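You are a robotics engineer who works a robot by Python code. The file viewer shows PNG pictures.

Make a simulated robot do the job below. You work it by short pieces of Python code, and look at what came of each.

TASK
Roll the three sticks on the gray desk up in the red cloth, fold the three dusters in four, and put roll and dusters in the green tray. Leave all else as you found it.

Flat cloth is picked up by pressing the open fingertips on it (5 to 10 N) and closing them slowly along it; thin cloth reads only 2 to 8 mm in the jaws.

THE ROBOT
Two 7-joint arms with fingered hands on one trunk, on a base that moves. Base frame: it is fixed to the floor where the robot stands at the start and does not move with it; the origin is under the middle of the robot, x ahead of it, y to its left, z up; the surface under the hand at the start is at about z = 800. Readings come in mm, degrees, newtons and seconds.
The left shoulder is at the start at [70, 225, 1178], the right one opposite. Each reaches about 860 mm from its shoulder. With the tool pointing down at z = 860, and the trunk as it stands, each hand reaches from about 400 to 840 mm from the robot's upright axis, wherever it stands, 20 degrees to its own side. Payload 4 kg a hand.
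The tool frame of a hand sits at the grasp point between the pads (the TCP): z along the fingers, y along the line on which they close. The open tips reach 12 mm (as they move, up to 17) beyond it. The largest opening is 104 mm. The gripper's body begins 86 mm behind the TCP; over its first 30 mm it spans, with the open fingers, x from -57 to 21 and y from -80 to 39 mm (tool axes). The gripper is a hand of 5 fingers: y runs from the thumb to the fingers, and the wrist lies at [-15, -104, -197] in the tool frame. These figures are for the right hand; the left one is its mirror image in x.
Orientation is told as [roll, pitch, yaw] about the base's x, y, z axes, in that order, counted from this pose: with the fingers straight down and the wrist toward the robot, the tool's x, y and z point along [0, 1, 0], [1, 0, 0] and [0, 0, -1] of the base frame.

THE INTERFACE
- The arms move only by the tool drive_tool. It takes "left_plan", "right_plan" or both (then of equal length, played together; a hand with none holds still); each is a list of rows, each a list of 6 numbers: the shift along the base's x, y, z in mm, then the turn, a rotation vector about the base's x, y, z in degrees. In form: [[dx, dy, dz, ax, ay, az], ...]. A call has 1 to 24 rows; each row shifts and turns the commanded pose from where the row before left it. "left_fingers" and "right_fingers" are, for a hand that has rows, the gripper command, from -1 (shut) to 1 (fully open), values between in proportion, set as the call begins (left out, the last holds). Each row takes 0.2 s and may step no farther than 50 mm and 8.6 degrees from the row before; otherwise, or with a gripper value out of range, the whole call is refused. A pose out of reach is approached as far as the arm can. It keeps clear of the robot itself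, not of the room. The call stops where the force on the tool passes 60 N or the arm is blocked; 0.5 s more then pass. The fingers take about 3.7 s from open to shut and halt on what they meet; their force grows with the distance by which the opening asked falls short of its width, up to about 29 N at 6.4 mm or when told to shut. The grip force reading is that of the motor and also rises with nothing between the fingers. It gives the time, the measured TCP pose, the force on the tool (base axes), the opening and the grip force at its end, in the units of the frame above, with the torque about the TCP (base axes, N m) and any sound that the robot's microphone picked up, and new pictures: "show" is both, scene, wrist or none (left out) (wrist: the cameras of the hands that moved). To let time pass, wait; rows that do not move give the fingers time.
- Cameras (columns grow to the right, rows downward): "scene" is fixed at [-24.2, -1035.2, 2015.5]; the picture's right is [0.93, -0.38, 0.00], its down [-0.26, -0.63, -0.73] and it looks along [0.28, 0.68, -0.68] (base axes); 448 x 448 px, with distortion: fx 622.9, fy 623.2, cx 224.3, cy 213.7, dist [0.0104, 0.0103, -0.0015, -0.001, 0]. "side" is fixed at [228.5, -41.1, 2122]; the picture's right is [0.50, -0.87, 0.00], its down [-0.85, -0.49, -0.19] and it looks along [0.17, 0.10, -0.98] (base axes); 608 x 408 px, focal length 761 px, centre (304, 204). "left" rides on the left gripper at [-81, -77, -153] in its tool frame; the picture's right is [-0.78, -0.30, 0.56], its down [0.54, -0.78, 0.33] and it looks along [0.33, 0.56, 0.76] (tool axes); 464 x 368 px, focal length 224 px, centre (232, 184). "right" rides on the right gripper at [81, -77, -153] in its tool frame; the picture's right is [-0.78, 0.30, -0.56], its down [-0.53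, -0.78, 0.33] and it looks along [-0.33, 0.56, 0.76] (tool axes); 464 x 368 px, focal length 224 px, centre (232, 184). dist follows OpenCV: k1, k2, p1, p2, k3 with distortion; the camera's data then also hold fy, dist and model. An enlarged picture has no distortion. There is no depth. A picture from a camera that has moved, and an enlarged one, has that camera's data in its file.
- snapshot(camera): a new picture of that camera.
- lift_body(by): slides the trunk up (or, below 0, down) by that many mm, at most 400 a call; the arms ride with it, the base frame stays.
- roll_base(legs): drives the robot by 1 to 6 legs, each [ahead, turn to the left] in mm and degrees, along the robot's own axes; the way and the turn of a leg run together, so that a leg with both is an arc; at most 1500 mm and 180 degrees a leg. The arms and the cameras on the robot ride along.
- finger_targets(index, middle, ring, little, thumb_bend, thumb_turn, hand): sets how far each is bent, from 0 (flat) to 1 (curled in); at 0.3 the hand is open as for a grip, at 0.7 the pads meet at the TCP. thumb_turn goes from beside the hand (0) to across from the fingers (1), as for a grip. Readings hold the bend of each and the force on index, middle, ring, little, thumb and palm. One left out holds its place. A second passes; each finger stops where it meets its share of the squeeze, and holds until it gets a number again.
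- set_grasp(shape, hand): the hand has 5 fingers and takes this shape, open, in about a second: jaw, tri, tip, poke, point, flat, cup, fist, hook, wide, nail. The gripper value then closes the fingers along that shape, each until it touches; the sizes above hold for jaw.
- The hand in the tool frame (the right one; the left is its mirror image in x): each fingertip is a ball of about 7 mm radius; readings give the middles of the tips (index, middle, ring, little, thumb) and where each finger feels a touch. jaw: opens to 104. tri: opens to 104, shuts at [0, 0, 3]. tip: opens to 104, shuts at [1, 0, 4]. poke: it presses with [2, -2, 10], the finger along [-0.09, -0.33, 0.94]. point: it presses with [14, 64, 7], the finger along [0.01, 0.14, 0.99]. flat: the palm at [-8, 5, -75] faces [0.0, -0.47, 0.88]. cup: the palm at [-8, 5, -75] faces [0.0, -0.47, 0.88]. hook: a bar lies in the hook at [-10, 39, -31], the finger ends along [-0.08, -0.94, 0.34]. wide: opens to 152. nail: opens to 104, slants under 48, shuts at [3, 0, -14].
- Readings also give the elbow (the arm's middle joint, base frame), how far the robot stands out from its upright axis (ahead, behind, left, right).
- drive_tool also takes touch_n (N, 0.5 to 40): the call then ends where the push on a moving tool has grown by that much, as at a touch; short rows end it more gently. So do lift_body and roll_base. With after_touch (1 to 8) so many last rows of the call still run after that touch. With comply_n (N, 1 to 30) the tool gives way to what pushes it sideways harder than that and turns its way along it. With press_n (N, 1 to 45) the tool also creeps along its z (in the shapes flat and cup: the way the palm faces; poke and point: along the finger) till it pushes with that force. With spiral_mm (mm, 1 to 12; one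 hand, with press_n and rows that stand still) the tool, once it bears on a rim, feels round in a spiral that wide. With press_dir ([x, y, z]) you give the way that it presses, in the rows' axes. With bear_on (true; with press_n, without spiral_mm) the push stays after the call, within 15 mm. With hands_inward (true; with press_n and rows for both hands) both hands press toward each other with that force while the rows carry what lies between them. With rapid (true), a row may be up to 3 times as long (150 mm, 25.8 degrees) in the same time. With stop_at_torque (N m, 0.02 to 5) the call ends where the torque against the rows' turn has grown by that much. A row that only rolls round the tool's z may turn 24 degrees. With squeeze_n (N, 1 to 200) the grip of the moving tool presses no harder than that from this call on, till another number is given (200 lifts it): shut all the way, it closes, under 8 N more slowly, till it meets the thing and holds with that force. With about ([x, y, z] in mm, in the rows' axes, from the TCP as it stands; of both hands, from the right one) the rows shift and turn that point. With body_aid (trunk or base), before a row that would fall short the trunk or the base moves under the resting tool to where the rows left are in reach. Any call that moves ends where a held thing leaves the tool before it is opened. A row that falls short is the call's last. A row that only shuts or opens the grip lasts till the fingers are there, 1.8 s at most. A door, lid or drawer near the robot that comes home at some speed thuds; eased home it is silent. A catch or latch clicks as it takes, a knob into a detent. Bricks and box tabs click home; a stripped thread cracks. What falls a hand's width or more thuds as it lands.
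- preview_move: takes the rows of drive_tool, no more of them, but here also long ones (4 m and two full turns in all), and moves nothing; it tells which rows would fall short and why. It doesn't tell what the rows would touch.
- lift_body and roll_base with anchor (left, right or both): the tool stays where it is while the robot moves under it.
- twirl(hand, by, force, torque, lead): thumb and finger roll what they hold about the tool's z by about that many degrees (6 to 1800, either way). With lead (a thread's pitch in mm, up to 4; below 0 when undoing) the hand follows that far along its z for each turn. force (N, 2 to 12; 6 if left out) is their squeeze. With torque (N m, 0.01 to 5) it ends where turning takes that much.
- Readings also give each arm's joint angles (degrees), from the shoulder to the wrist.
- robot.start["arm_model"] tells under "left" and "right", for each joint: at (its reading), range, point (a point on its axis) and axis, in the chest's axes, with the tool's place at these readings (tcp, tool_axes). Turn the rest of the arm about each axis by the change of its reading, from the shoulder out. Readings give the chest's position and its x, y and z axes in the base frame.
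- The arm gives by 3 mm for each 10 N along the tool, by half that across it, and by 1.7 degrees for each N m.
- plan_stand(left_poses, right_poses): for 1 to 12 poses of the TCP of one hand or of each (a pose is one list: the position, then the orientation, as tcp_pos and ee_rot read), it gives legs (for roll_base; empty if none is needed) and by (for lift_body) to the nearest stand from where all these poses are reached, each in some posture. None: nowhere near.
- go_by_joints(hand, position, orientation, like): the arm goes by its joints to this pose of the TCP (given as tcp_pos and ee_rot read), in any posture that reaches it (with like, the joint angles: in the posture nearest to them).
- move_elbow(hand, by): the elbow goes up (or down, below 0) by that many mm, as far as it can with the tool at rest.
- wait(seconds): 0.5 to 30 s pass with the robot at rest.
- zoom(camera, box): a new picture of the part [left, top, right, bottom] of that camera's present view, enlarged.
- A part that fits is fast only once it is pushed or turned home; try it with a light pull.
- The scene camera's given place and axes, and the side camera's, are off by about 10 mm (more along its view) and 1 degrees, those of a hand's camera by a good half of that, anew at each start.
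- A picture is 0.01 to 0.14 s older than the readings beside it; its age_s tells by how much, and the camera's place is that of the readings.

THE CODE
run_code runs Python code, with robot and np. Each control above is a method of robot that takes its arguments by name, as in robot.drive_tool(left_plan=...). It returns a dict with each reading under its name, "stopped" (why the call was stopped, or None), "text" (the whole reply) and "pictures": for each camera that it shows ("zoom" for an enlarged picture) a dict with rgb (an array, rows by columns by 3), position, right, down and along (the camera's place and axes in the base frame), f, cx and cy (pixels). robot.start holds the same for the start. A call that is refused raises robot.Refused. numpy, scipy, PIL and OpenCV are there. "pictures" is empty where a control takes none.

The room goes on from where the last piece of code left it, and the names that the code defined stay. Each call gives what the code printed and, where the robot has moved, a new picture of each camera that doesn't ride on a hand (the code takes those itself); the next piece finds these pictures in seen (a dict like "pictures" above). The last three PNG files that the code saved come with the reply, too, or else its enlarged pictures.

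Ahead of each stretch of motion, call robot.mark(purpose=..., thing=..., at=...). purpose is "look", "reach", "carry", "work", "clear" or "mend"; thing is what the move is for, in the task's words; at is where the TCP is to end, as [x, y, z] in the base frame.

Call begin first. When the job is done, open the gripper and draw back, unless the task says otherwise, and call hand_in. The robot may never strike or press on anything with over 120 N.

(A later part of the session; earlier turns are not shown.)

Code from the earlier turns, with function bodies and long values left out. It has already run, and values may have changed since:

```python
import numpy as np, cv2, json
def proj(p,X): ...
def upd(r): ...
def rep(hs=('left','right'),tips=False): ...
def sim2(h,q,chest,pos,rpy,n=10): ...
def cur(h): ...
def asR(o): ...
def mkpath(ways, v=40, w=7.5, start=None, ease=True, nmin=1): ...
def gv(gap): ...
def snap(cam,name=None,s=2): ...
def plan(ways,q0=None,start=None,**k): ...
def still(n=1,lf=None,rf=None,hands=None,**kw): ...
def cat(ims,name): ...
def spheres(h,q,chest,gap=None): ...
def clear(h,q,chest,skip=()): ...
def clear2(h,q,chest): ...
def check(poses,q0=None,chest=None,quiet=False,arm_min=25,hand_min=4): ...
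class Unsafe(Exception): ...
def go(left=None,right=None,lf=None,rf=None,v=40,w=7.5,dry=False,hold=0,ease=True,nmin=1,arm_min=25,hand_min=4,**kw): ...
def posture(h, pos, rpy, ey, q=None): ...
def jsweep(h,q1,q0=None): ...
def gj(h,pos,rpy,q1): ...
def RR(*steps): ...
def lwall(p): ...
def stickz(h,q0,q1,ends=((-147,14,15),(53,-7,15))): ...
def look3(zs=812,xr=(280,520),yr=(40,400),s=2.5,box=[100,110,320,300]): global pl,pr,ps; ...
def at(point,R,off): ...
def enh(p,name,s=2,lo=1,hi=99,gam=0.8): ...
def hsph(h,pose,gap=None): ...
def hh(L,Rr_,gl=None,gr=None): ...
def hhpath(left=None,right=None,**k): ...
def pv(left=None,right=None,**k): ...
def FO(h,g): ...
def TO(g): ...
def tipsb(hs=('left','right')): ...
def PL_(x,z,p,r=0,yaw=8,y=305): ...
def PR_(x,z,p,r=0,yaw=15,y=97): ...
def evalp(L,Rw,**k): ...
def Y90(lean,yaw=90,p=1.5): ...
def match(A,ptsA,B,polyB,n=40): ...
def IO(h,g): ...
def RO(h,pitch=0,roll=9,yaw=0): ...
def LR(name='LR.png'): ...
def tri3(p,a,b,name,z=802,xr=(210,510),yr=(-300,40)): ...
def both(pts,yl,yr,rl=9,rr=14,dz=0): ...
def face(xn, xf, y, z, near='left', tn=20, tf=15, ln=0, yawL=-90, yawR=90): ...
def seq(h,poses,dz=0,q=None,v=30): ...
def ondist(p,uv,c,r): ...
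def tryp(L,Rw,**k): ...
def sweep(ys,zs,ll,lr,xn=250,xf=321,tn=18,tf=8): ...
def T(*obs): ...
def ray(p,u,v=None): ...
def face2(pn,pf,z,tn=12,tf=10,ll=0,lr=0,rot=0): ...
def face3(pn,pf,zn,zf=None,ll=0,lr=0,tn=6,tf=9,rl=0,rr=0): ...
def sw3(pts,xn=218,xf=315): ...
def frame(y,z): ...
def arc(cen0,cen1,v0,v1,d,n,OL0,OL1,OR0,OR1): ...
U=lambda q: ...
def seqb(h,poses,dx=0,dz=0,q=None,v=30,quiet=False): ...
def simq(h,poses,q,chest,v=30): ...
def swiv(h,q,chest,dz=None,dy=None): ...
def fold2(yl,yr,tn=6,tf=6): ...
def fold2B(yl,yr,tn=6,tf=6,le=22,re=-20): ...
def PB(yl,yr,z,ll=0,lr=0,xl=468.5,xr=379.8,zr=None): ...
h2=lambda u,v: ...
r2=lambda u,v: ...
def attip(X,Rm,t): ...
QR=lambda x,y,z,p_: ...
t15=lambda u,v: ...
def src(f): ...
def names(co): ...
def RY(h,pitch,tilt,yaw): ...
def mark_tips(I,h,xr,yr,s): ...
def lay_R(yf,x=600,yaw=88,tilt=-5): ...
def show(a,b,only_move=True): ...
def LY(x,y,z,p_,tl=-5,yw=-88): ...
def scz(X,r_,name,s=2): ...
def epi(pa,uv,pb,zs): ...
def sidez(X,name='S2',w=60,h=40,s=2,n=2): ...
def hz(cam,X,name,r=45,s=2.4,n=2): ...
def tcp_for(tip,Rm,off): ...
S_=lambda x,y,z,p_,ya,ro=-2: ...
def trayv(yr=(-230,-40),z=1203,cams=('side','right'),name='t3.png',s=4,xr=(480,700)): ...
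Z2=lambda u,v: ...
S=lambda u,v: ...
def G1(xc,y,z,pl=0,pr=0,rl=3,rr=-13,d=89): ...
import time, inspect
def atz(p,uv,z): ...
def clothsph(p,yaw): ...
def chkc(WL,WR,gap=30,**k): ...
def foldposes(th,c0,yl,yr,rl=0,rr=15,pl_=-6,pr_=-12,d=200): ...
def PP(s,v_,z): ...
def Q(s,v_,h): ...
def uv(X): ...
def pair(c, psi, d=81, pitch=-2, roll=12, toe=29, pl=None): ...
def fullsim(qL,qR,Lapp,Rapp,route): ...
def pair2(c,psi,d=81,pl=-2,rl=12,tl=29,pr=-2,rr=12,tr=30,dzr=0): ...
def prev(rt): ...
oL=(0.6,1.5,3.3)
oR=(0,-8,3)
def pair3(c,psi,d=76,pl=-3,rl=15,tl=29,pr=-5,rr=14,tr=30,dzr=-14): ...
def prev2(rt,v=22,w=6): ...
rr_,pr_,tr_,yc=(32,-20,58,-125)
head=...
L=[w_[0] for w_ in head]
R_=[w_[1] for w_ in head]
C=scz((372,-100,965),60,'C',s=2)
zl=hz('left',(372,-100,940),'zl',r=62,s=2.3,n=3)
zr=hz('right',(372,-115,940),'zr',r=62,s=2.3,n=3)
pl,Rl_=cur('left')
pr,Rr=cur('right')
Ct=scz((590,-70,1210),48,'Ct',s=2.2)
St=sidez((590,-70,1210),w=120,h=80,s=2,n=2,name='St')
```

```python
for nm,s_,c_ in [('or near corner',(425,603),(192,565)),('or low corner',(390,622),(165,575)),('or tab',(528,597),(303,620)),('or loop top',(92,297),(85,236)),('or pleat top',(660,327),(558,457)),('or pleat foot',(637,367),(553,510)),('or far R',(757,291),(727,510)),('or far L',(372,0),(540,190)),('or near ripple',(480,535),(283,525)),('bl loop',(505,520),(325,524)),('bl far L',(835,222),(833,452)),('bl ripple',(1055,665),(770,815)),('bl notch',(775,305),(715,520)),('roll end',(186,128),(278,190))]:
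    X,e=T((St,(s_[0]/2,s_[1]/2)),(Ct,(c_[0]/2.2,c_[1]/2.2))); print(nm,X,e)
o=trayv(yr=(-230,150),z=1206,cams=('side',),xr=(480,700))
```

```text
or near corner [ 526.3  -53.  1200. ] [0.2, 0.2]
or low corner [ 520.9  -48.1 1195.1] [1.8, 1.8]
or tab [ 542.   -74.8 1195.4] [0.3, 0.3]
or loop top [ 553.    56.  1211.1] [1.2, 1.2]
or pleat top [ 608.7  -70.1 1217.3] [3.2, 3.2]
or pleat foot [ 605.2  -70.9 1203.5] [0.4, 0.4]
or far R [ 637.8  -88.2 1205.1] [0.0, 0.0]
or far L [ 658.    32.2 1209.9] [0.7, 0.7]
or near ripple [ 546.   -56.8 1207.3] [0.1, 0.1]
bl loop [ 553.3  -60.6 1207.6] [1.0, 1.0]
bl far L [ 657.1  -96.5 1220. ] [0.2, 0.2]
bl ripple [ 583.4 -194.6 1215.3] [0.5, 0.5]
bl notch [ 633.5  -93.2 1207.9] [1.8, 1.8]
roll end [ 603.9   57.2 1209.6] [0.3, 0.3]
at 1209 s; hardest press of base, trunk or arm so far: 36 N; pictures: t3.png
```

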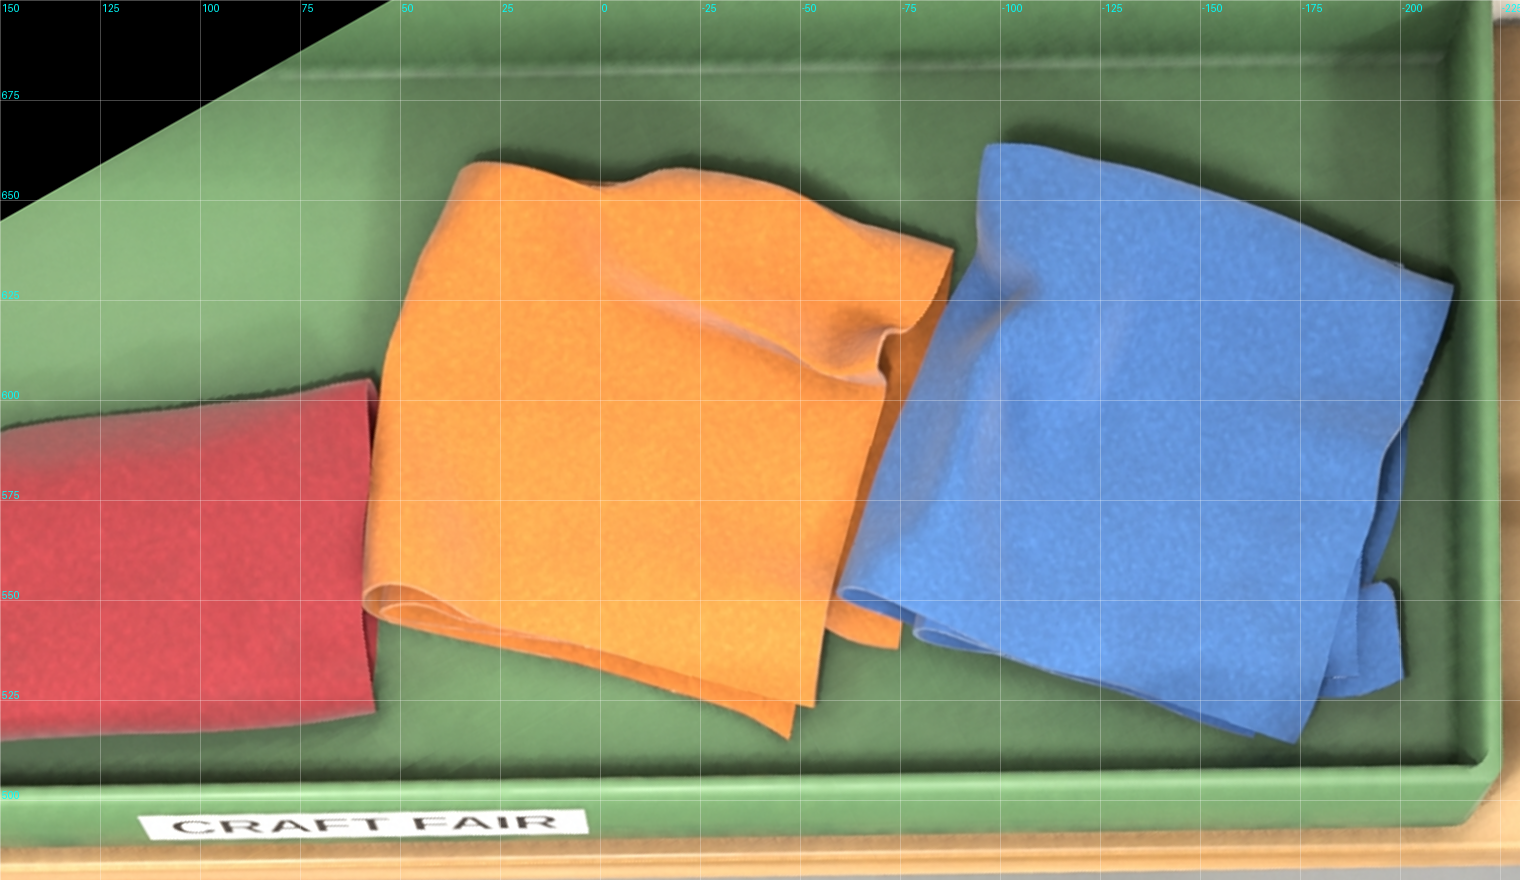

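```python
up1=[pair3((372,-78,1140),-3,rr=25,rl=18,pr=-14,pl=-11,tr=35),pair3((377,-55,1240),-2,rr=24,rl=22,pr=-17,pl=-16,tr=31),pair3((392,-40,1345),-2,rr=22,rl=22,pr=-21,pl=-21,tr=29,tl=28)]
L=[w_[0] for w_ in up1]; R_=[w_[1] for w_ in up1]
print(evalp(L,R_,v=22,w=5)); print(prev2(up1))
up2=[pair3((425,-25,1440),-3,rr=21,rl=21,pr=-25,pl=-25,tr=28,tl=26),pair3((475,-12,1466),-4,rr=21,rl=21,pr=-26,pl=-26,tr=28,tl=24),pair3((516,-5,1458),-4,rr=21,rl=21,pr=-26,pl=-26,tr=28,tl=24)]
print(evalp([w_[0] for w_ in up1+up2],[w_[1] for w_ in up1+up2],v=22,w=5)); print(prev2(up1+up2))
```

```text
{'left': (68, 44, 309, 7, np.float64(0.0)), 'right': (178, 41, -482, 4, np.float64(0.0)), 'hh': (40, 0, 0)}
(14, ['every row is in reach'], 41)
{'left': (68, 45, 309, 7, np.float64(0.0)), 'right': (178, 41, -404, 4, np.float64(0.0)), 'hh': (40, 0, 0)}
(24, ['every row is in reach'], 41)
at 1209 s; hardest press of base, trunk or arm so far: 36 N; pictures: scene, side
```

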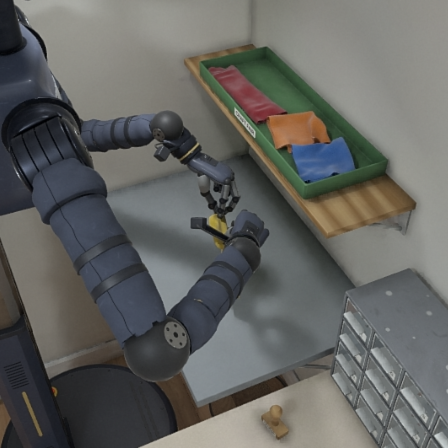

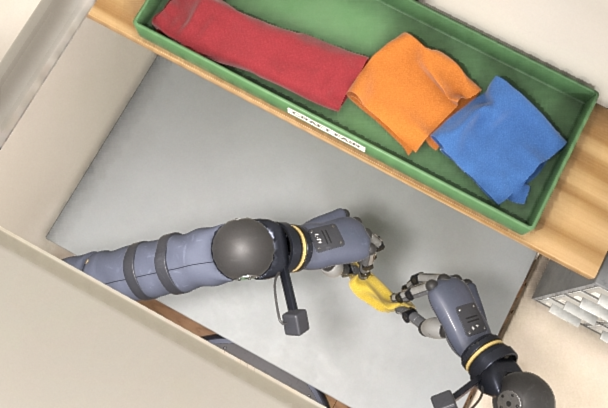

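```python
robot.mark(purpose='carry',thing='yellow duster (to the tray)',at=[516,-5,1458])
r=go(L,R_,v=22,w=5)
rep()
print(evalp([w_[0] for w_ in up2],[w_[1] for w_ in up2],v=20,w=5)); print(prev2(up2))
```

```text
t 1212.4 stopped None chest [-36.3, -0.3, 1440.1]
left [391.5, -0.5, 1348.5] [-22.0, -20.6, -30.3] F [0.4, 0.1, -2.2] gap 0.8 grip 15.7 ff [0.0, 0.0, 0.0, 0.0, 0.0, 0.0] 
   q [39.5, 13.4, -23.5, 136.5, 45.0, -95.4, 36.2] elbow [253.0, 294.0, 1203.0] clear 85 ('fore0.0', 'lwall')
right [396.7, -75.6, 1337.6] [22.2, -20.9, 27.1] F [-1.0, -0.9, 2.2] gap 0.0 grip 25.5 ff [0.0, 0.0, 0.0, 0.1, 0.0, 0.0] 
   q [48.6, 53.1, -36.4, 139.2, 60.9, -63.2, 49.8] elbow [200.0, -482.0, 1315.0] clear 119 ('hand2', 'tray_f')
{'left': (87, 137, 291, 8, np.float64(0.0)), 'right': (207, 128, -405, 5, np.float64(0.0)), 'hh': (42, 0, 0)}
(11, ['every row is in reach'], 42)
at 1213 s; hardest press of base, trunk or arm so far: 36 N; pictures: scene, side
```

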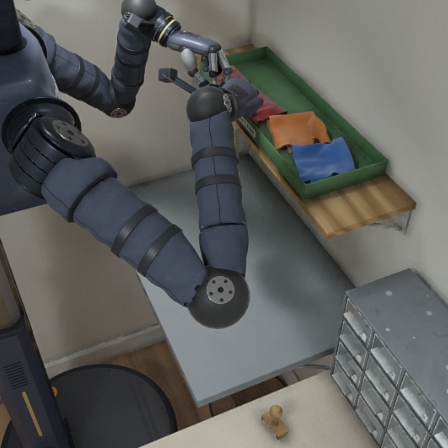

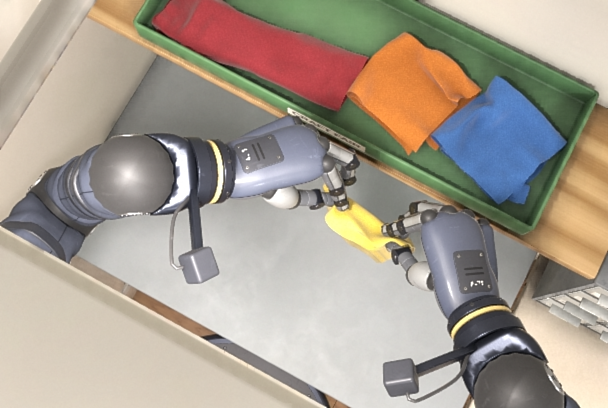

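```python
r=go([w_[0] for w_ in up2],[w_[1] for w_ in up2],v=18,w=5)
time.sleep(2.0)
rep()
zl=hz('left',(525,-5,1260),'zl',r=70,s=2.2,n=2)
zr=hz('right',(525,-15,1260),'zr',r=70,s=2.2,n=2)
C=scz((530,-10,1270),40,'C',s=2)
enh(zl,'zl_e',s=2.2); enh(zr,'zr_e',s=2.2); enh(C,'C_e',s=2)
```

```text
t 1215.8 stopped None chest [-36.3, -0.3, 1439.7]
left [516.3, 34.9, 1459.9] [-21.0, -26.4, -27.8] F [0.1, 0.6, -0.7] gap 0.8 grip 15.8 ff [0.0, 0.0, 0.1, 0.1, 0.0, 0.1] 
   q [60.0, 14.9, -18.0, 111.5, 52.9, -89.4, 27.1] elbow [321.0, 304.0, 1296.0] clear 75 ('fore0.0', 'lwall')
right [519.6, -41.0, 1449.1] [20.8, -25.9, 24.3] F [0.5, 1.7, 4.2] gap 0.0 grip 25.5 ff [0.0, 0.2, 0.0, 0.0, 0.1, 0.0] 
   q [70.8, 35.0, -40.6, 113.2, 61.4, -70.0, 43.1] elbow [301.0, -404.0, 1363.0] clear 138 ('hand8', 'bwall')
C (448, 448, 3) 3488.3 -43.0 798.1
at 1218 s; hardest press of base, trunk or arm so far: 36 N; pictures: scene, side, zl_e.png, zr_e.png, C_e.png
```

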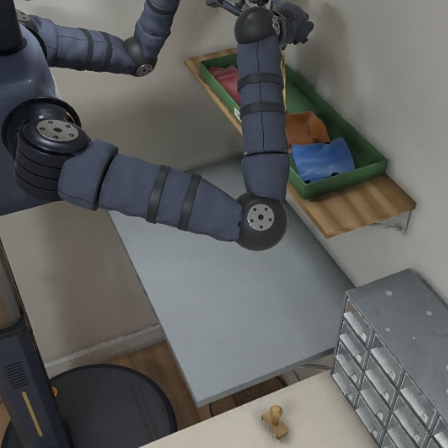

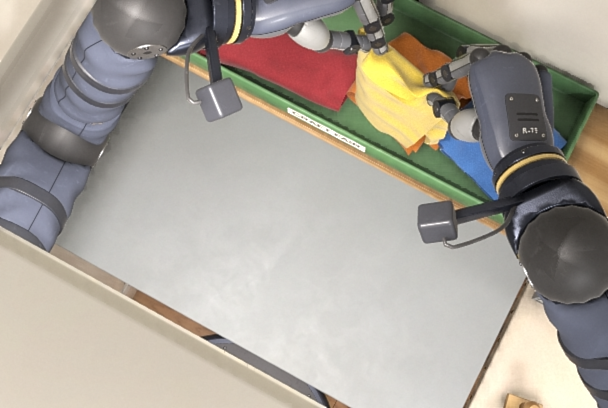

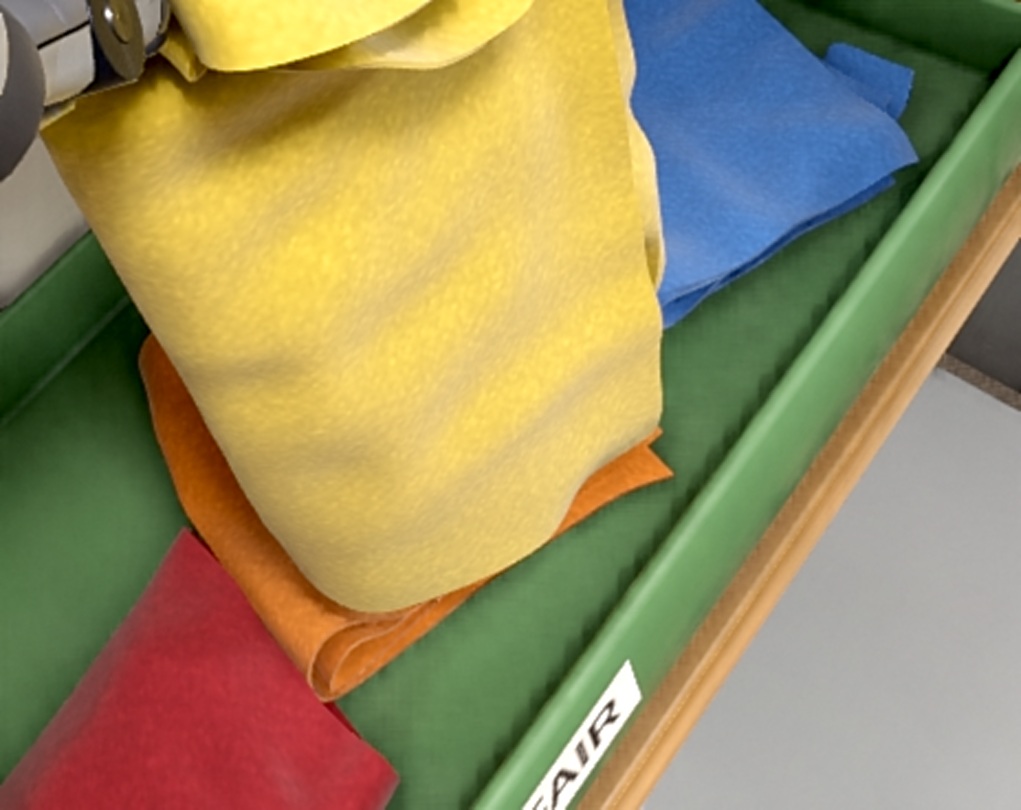

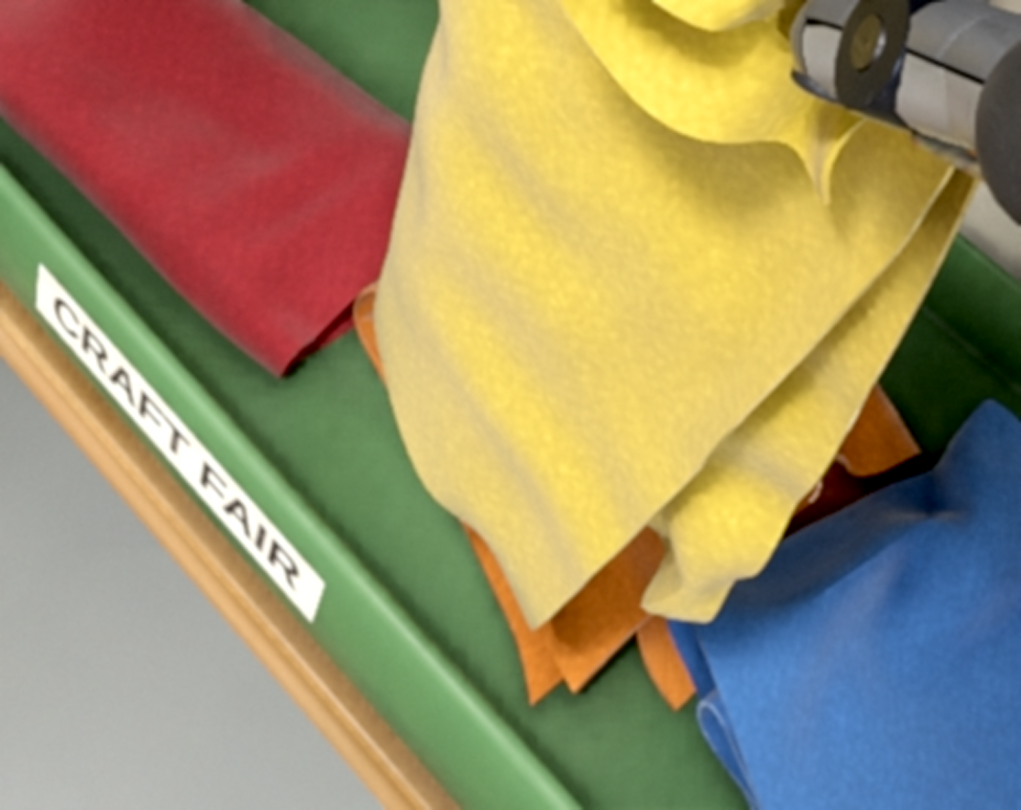

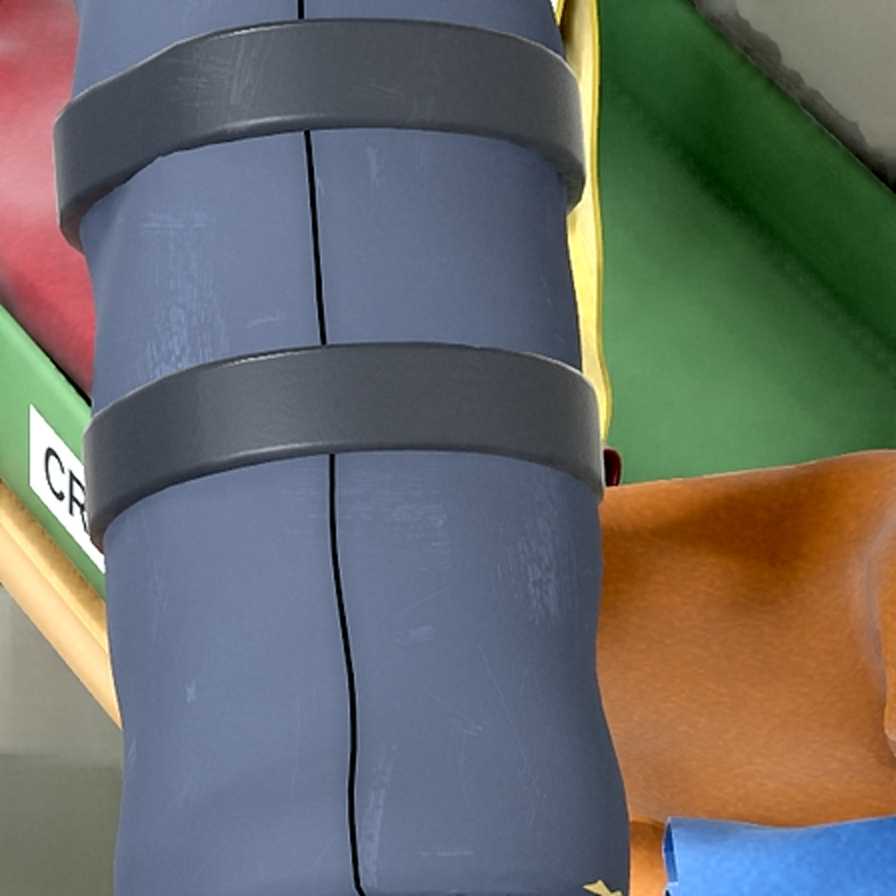

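```python
print('B',T((zr,(533/2.2,629/2.2)),(zl,(661/2.2,428/2.2))))
S2=sidez((535,-10,1250),w=70,h=47,s=2,n=2)
for z in (1240,1250,1260):
    X=atz(zl,(370/2.2,612/2.2),z); print('crease',z,X.round(0),(2.2*proj(zr,X)).round(0),(2*proj(S2,X)).round(0))
    X=atz(zr,(712/2.2,622/2.2),z); print('C',z,X.round(0),(2*proj(S2,X)).round(0))
```

```text
B (array([ 512.1,  -40.3, 1240.3]), [0.8, 0.8])
crease 1240 [ 536.   40. 1240.] [343. 339.] [419. 227.]
C 1240 [ 542.  -70. 1240.] [1134.  569.]
crease 1250 [ 532.   41. 1250.] [330. 325.] [401. 226.]
C 1250 [ 537.  -70. 1250.] [1132.  581.]
crease 1260 [ 527.   43. 1260.] [316. 310.] [382. 226.]
C 1260 [ 532.  -70. 1260.] [1131.  593.]
at 1218 s; hardest press of base, trunk or arm so far: 36 N; pictures: S2_e.png
```

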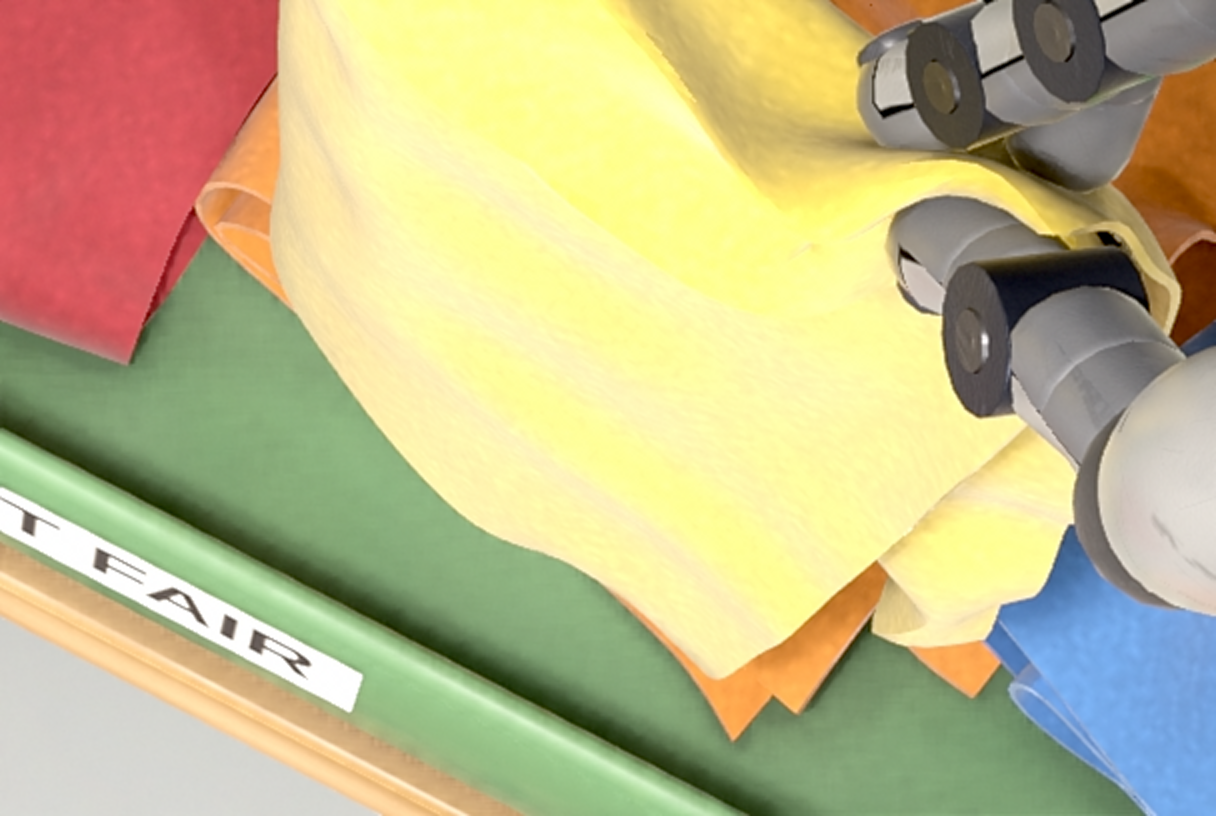

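```python
kw=dict(rr=20,rl=20,pr=-26,pl=-26,tr=27,tl=22)
lay=[pair3((523,-2,1426),-5,**kw),pair3((541,-4,1402),-6,**kw),pair3((585,-9,1362),-7,**kw),pair3((636,-15,1318),-7,**kw)]
L=[w_[0] for w_ in lay]; R_=[w_[1] for w_ in lay]
print(evalp(L,R_,v=12,w=5))
robot.mark(purpose='work',thing='yellow duster (second fold, in the tray)',at=[636,-15,1312])
r=go(L,R_,v=12,w=5)
time.sleep(1.0)
rep()
a,b=LR(); o=trayv(yr=(-130,110),z=1206,cams=('side',),xr=(480,700))
C=scz((580,-15,1240),40,'C',s=2)
a,b=LR()
```

```text
{'left': (70, 15, 309, 26, np.float64(0.0)), 'right': (124, 25, -382, 29, np.float64(0.0)), 'hh': (43, 0, 0)}
t 1221.5 stopped None chest [-36.0, -0.2, 1439.8]
left [638.3, 24.0, 1320.6] [-20.2, -25.9, -28.5] F [-0.7, -0.3, -0.3] gap 0.8 grip 15.7 ff [0.1, 0.1, 0.1, 0.0, 0.0, 0.0] 
   q [51.6, 12.1, -22.5, 86.5, 51.2, -65.9, 4.6] elbow [299.0, 286.0, 1253.0] clear 16 ('hand8', 'bwall')
right [637.2, -52.2, 1310.7] [19.9, -26.0, 19.9] F [0.0, 0.3, 3.7] gap 0.0 grip 26.1 ff [0.0, 0.0, 0.0, 0.0, 0.0, 0.1] 
   q [60.2, 31.0, -47.8, 92.9, 52.6, -49.5, 30.6] elbow [292.0, -382.0, 1307.0] clear 26 ('hand8', 'bwall')
C (448, 448, 3) 3488.3 -160.9 758.7
at 1221 s; hardest press of base, trunk or arm so far: 36 N; pictures: scene, side, C.png, C_e.png, LR.png
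```

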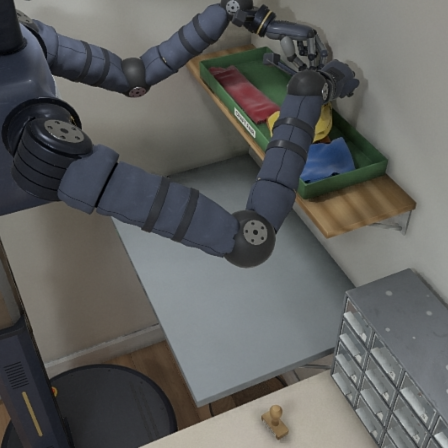

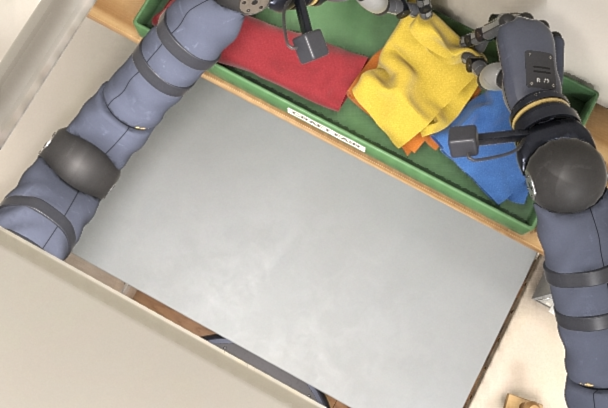

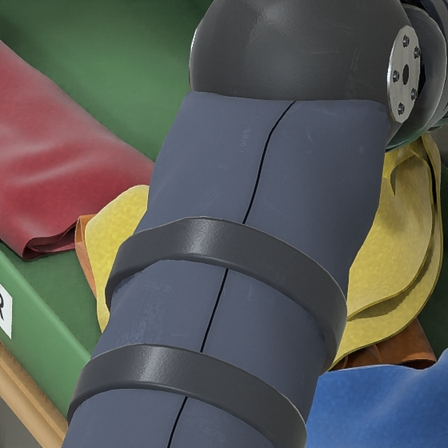

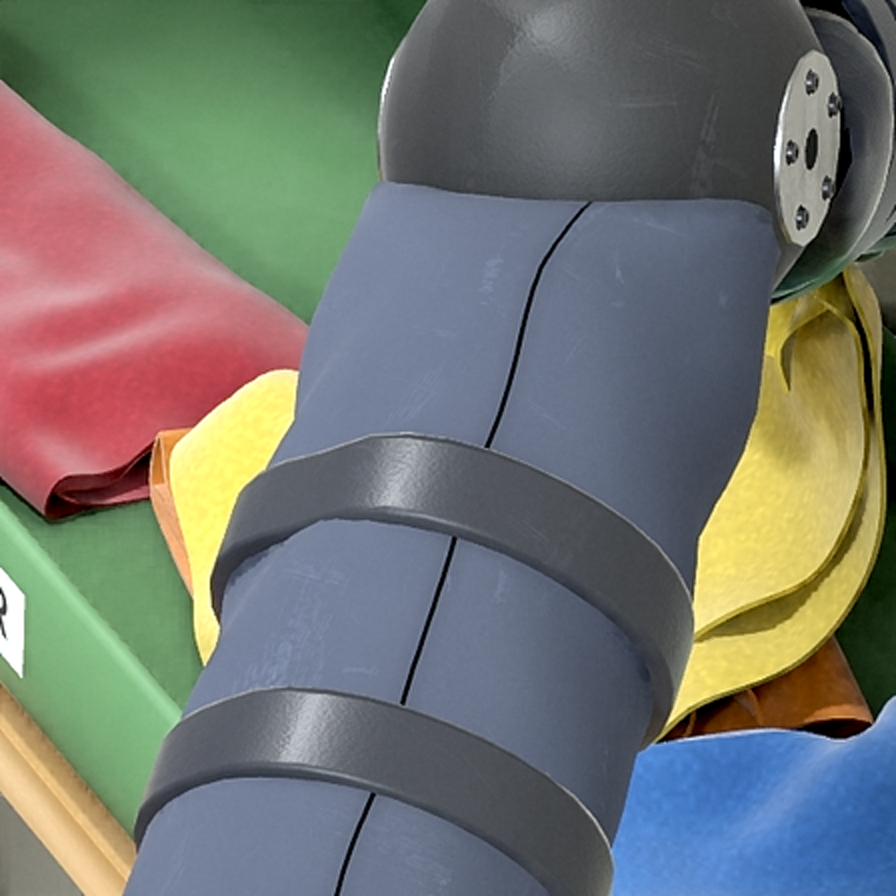

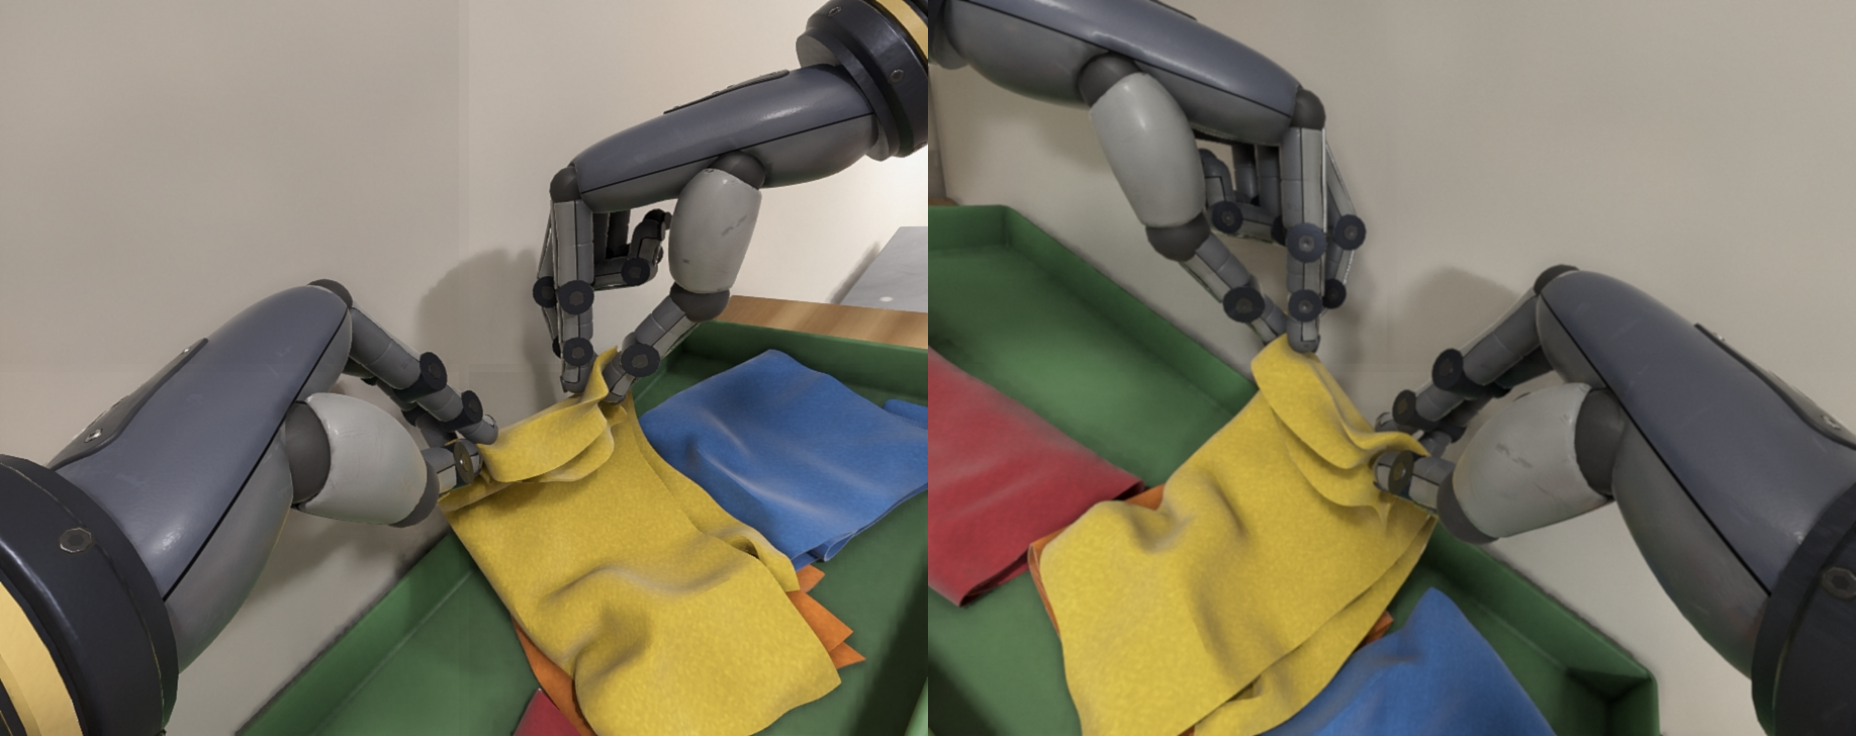

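```python
zl=hz('left',(575,-10,1215),'zl',r=120,s=2.4,n=2)
zr=hz('right',(575,-10,1215),'zr',r=120,s=2.4,n=2)
o=trayv(yr=(-130,110),z=1208,cams=('side',),xr=(480,700))
```

```text
at 1221 s; hardest press of base, trunk or arm so far: 36 N; pictures: zl_e.png, zr_e.png, t3.png
```

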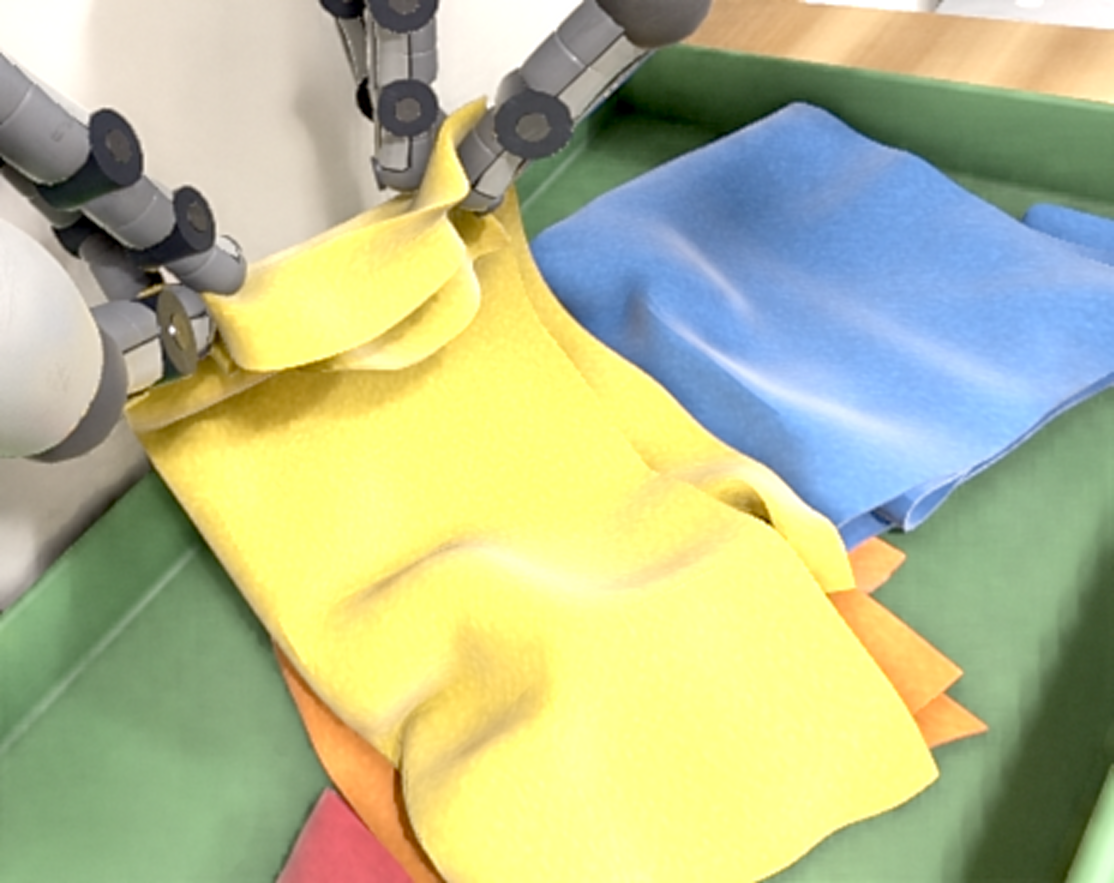

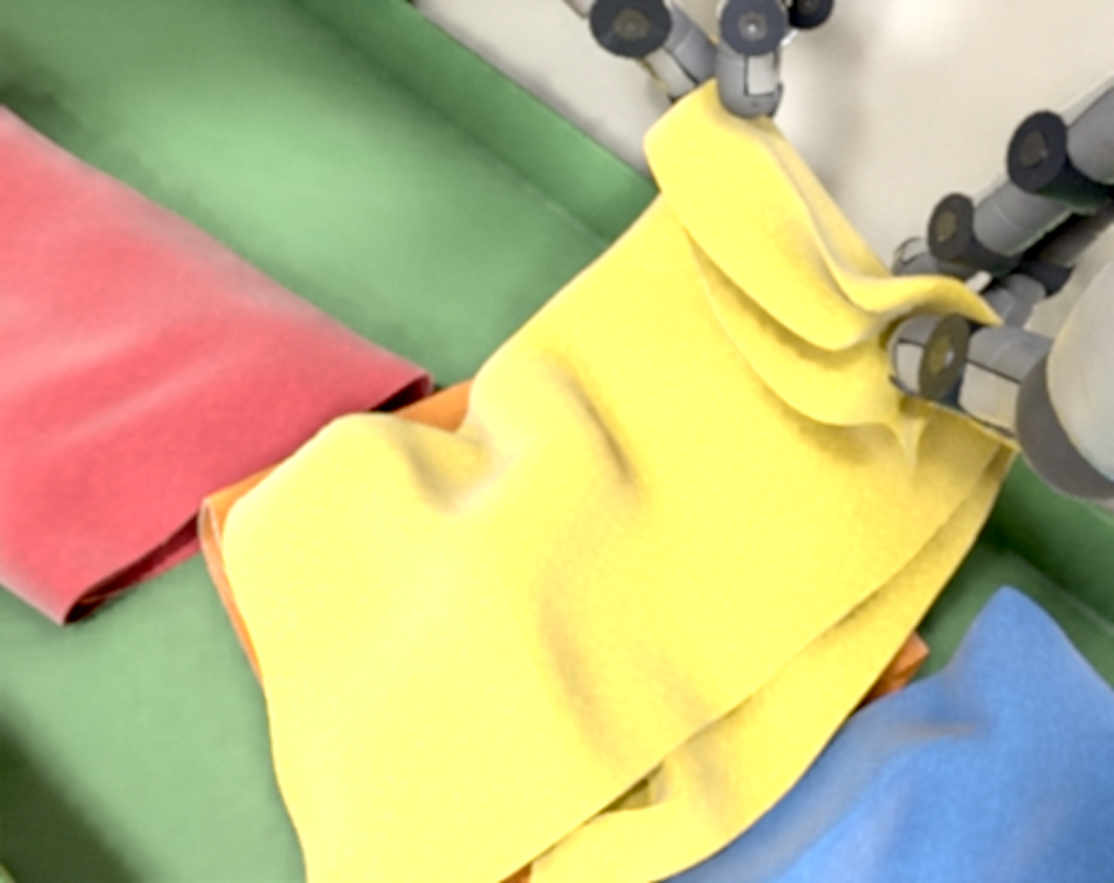

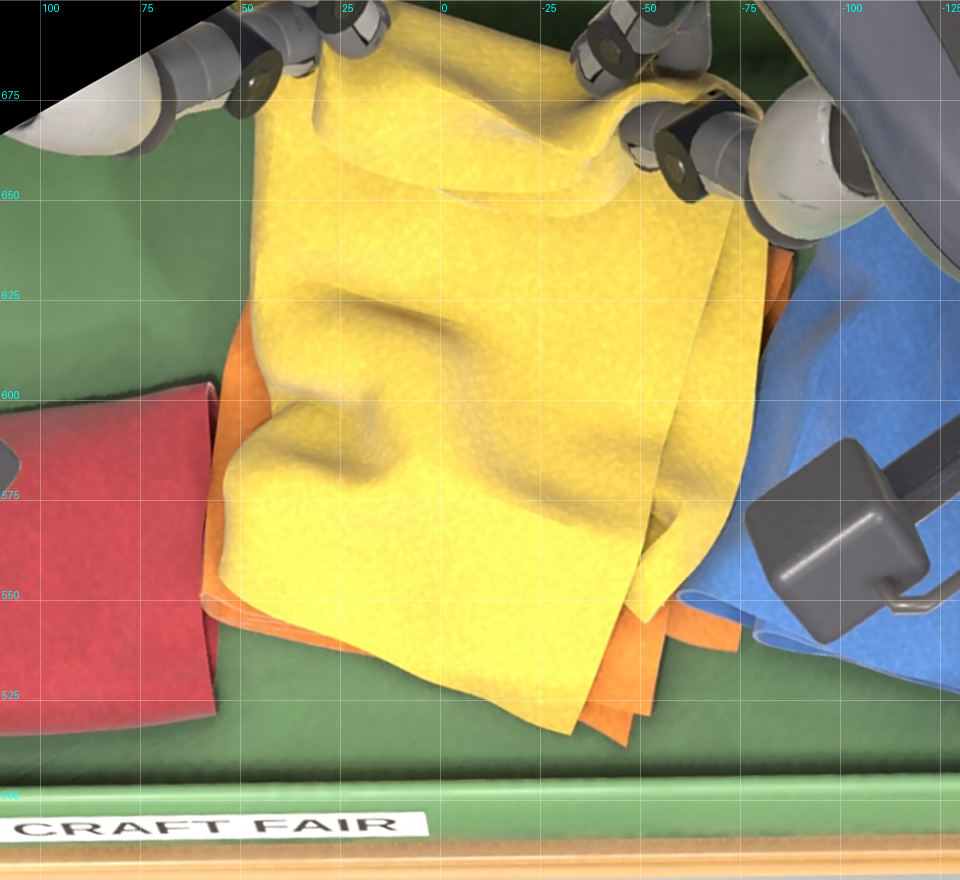

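```python
def two(XL,XR,pl,rl,yl,pr,rr,yr): return attip(XL,RO('left',pl,rl,yl),oL),attip(XR,RO('right',pr,rr,yr),oR)
back=[two((629,29,1301),(617,-46,1290),-24,20,-31,-24,20,18),two((610,35,1289),(595,-39,1279),-18,19,-34,-18,18,16),two((588,39,1271),(571,-34,1262),-10,18,-37,-10,16,15),two((567,42,1247),(548,-31,1240),-2,17,-39,-2,14,15)]
L=[w_[0] for w_ in back]; R_=[w_[1] for w_ in back]
print(evalp(L,R_,v=11,w=4), [round(float(np.linalg.norm(a_[0]-b_[0]))) for a_,b_ in back])
robot.mark(purpose='work',thing='yellow duster (second fold, in the tray)',at=[558,5,1240])
r=go(L,R_,v=11,w=4)
time.sleep(0.8)
rep()
zl=hz('left',(560,0,1220),'zl',r=120,s=2.4,n=1)
zr=hz('right',(560,0,1220),'zr',r=120,s=2.4,n=1)
o=trayv(yr=(-130,110),z=1215,cams=('side',),xr=(480,700))
```

```text
{'left': (74, 17, 304, 28, np.float64(0.0)), 'right': (120, 29, -357, 38, np.float64(0.0)), 'hh': (32, 15, 15)} [76, 75, 74, 74]
t 1224.0 stopped None chest [-36.1, -0.1, 1439.8]
left [565.9, 44.0, 1250.0] [-16.9, -2.0, -39.5] F [0.9, -1.2, 0.1] gap 0.8 grip 16.0 ff [0.1, 0.0, 0.0, 0.0, 0.0, 0.1] 
   q [53.4, 15.7, -29.5, 86.2, 58.1, -86.5, 4.9] elbow [301.0, 305.0, 1263.0] clear 42 ('hand2', 'floor')
right [556.5, -29.4, 1242.6] [13.9, -1.9, 15.1] F [0.5, -0.2, 2.3] gap 0.0 grip 25.8 ff [0.0, 0.1, 0.0, 0.0, 0.0, 0.0] 
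   q [61.6, 26.0, -53.9, 99.3, 48.1, -77.5, 47.2] elbow [306.0, -356.0, 1306.0] clear 36 ('hand2', 'floor')
at 1224 s; hardest press of base, trunk or arm so far: 36 N; pictures: scene, side, zl_e.png, zr_e.png, t3.png
```

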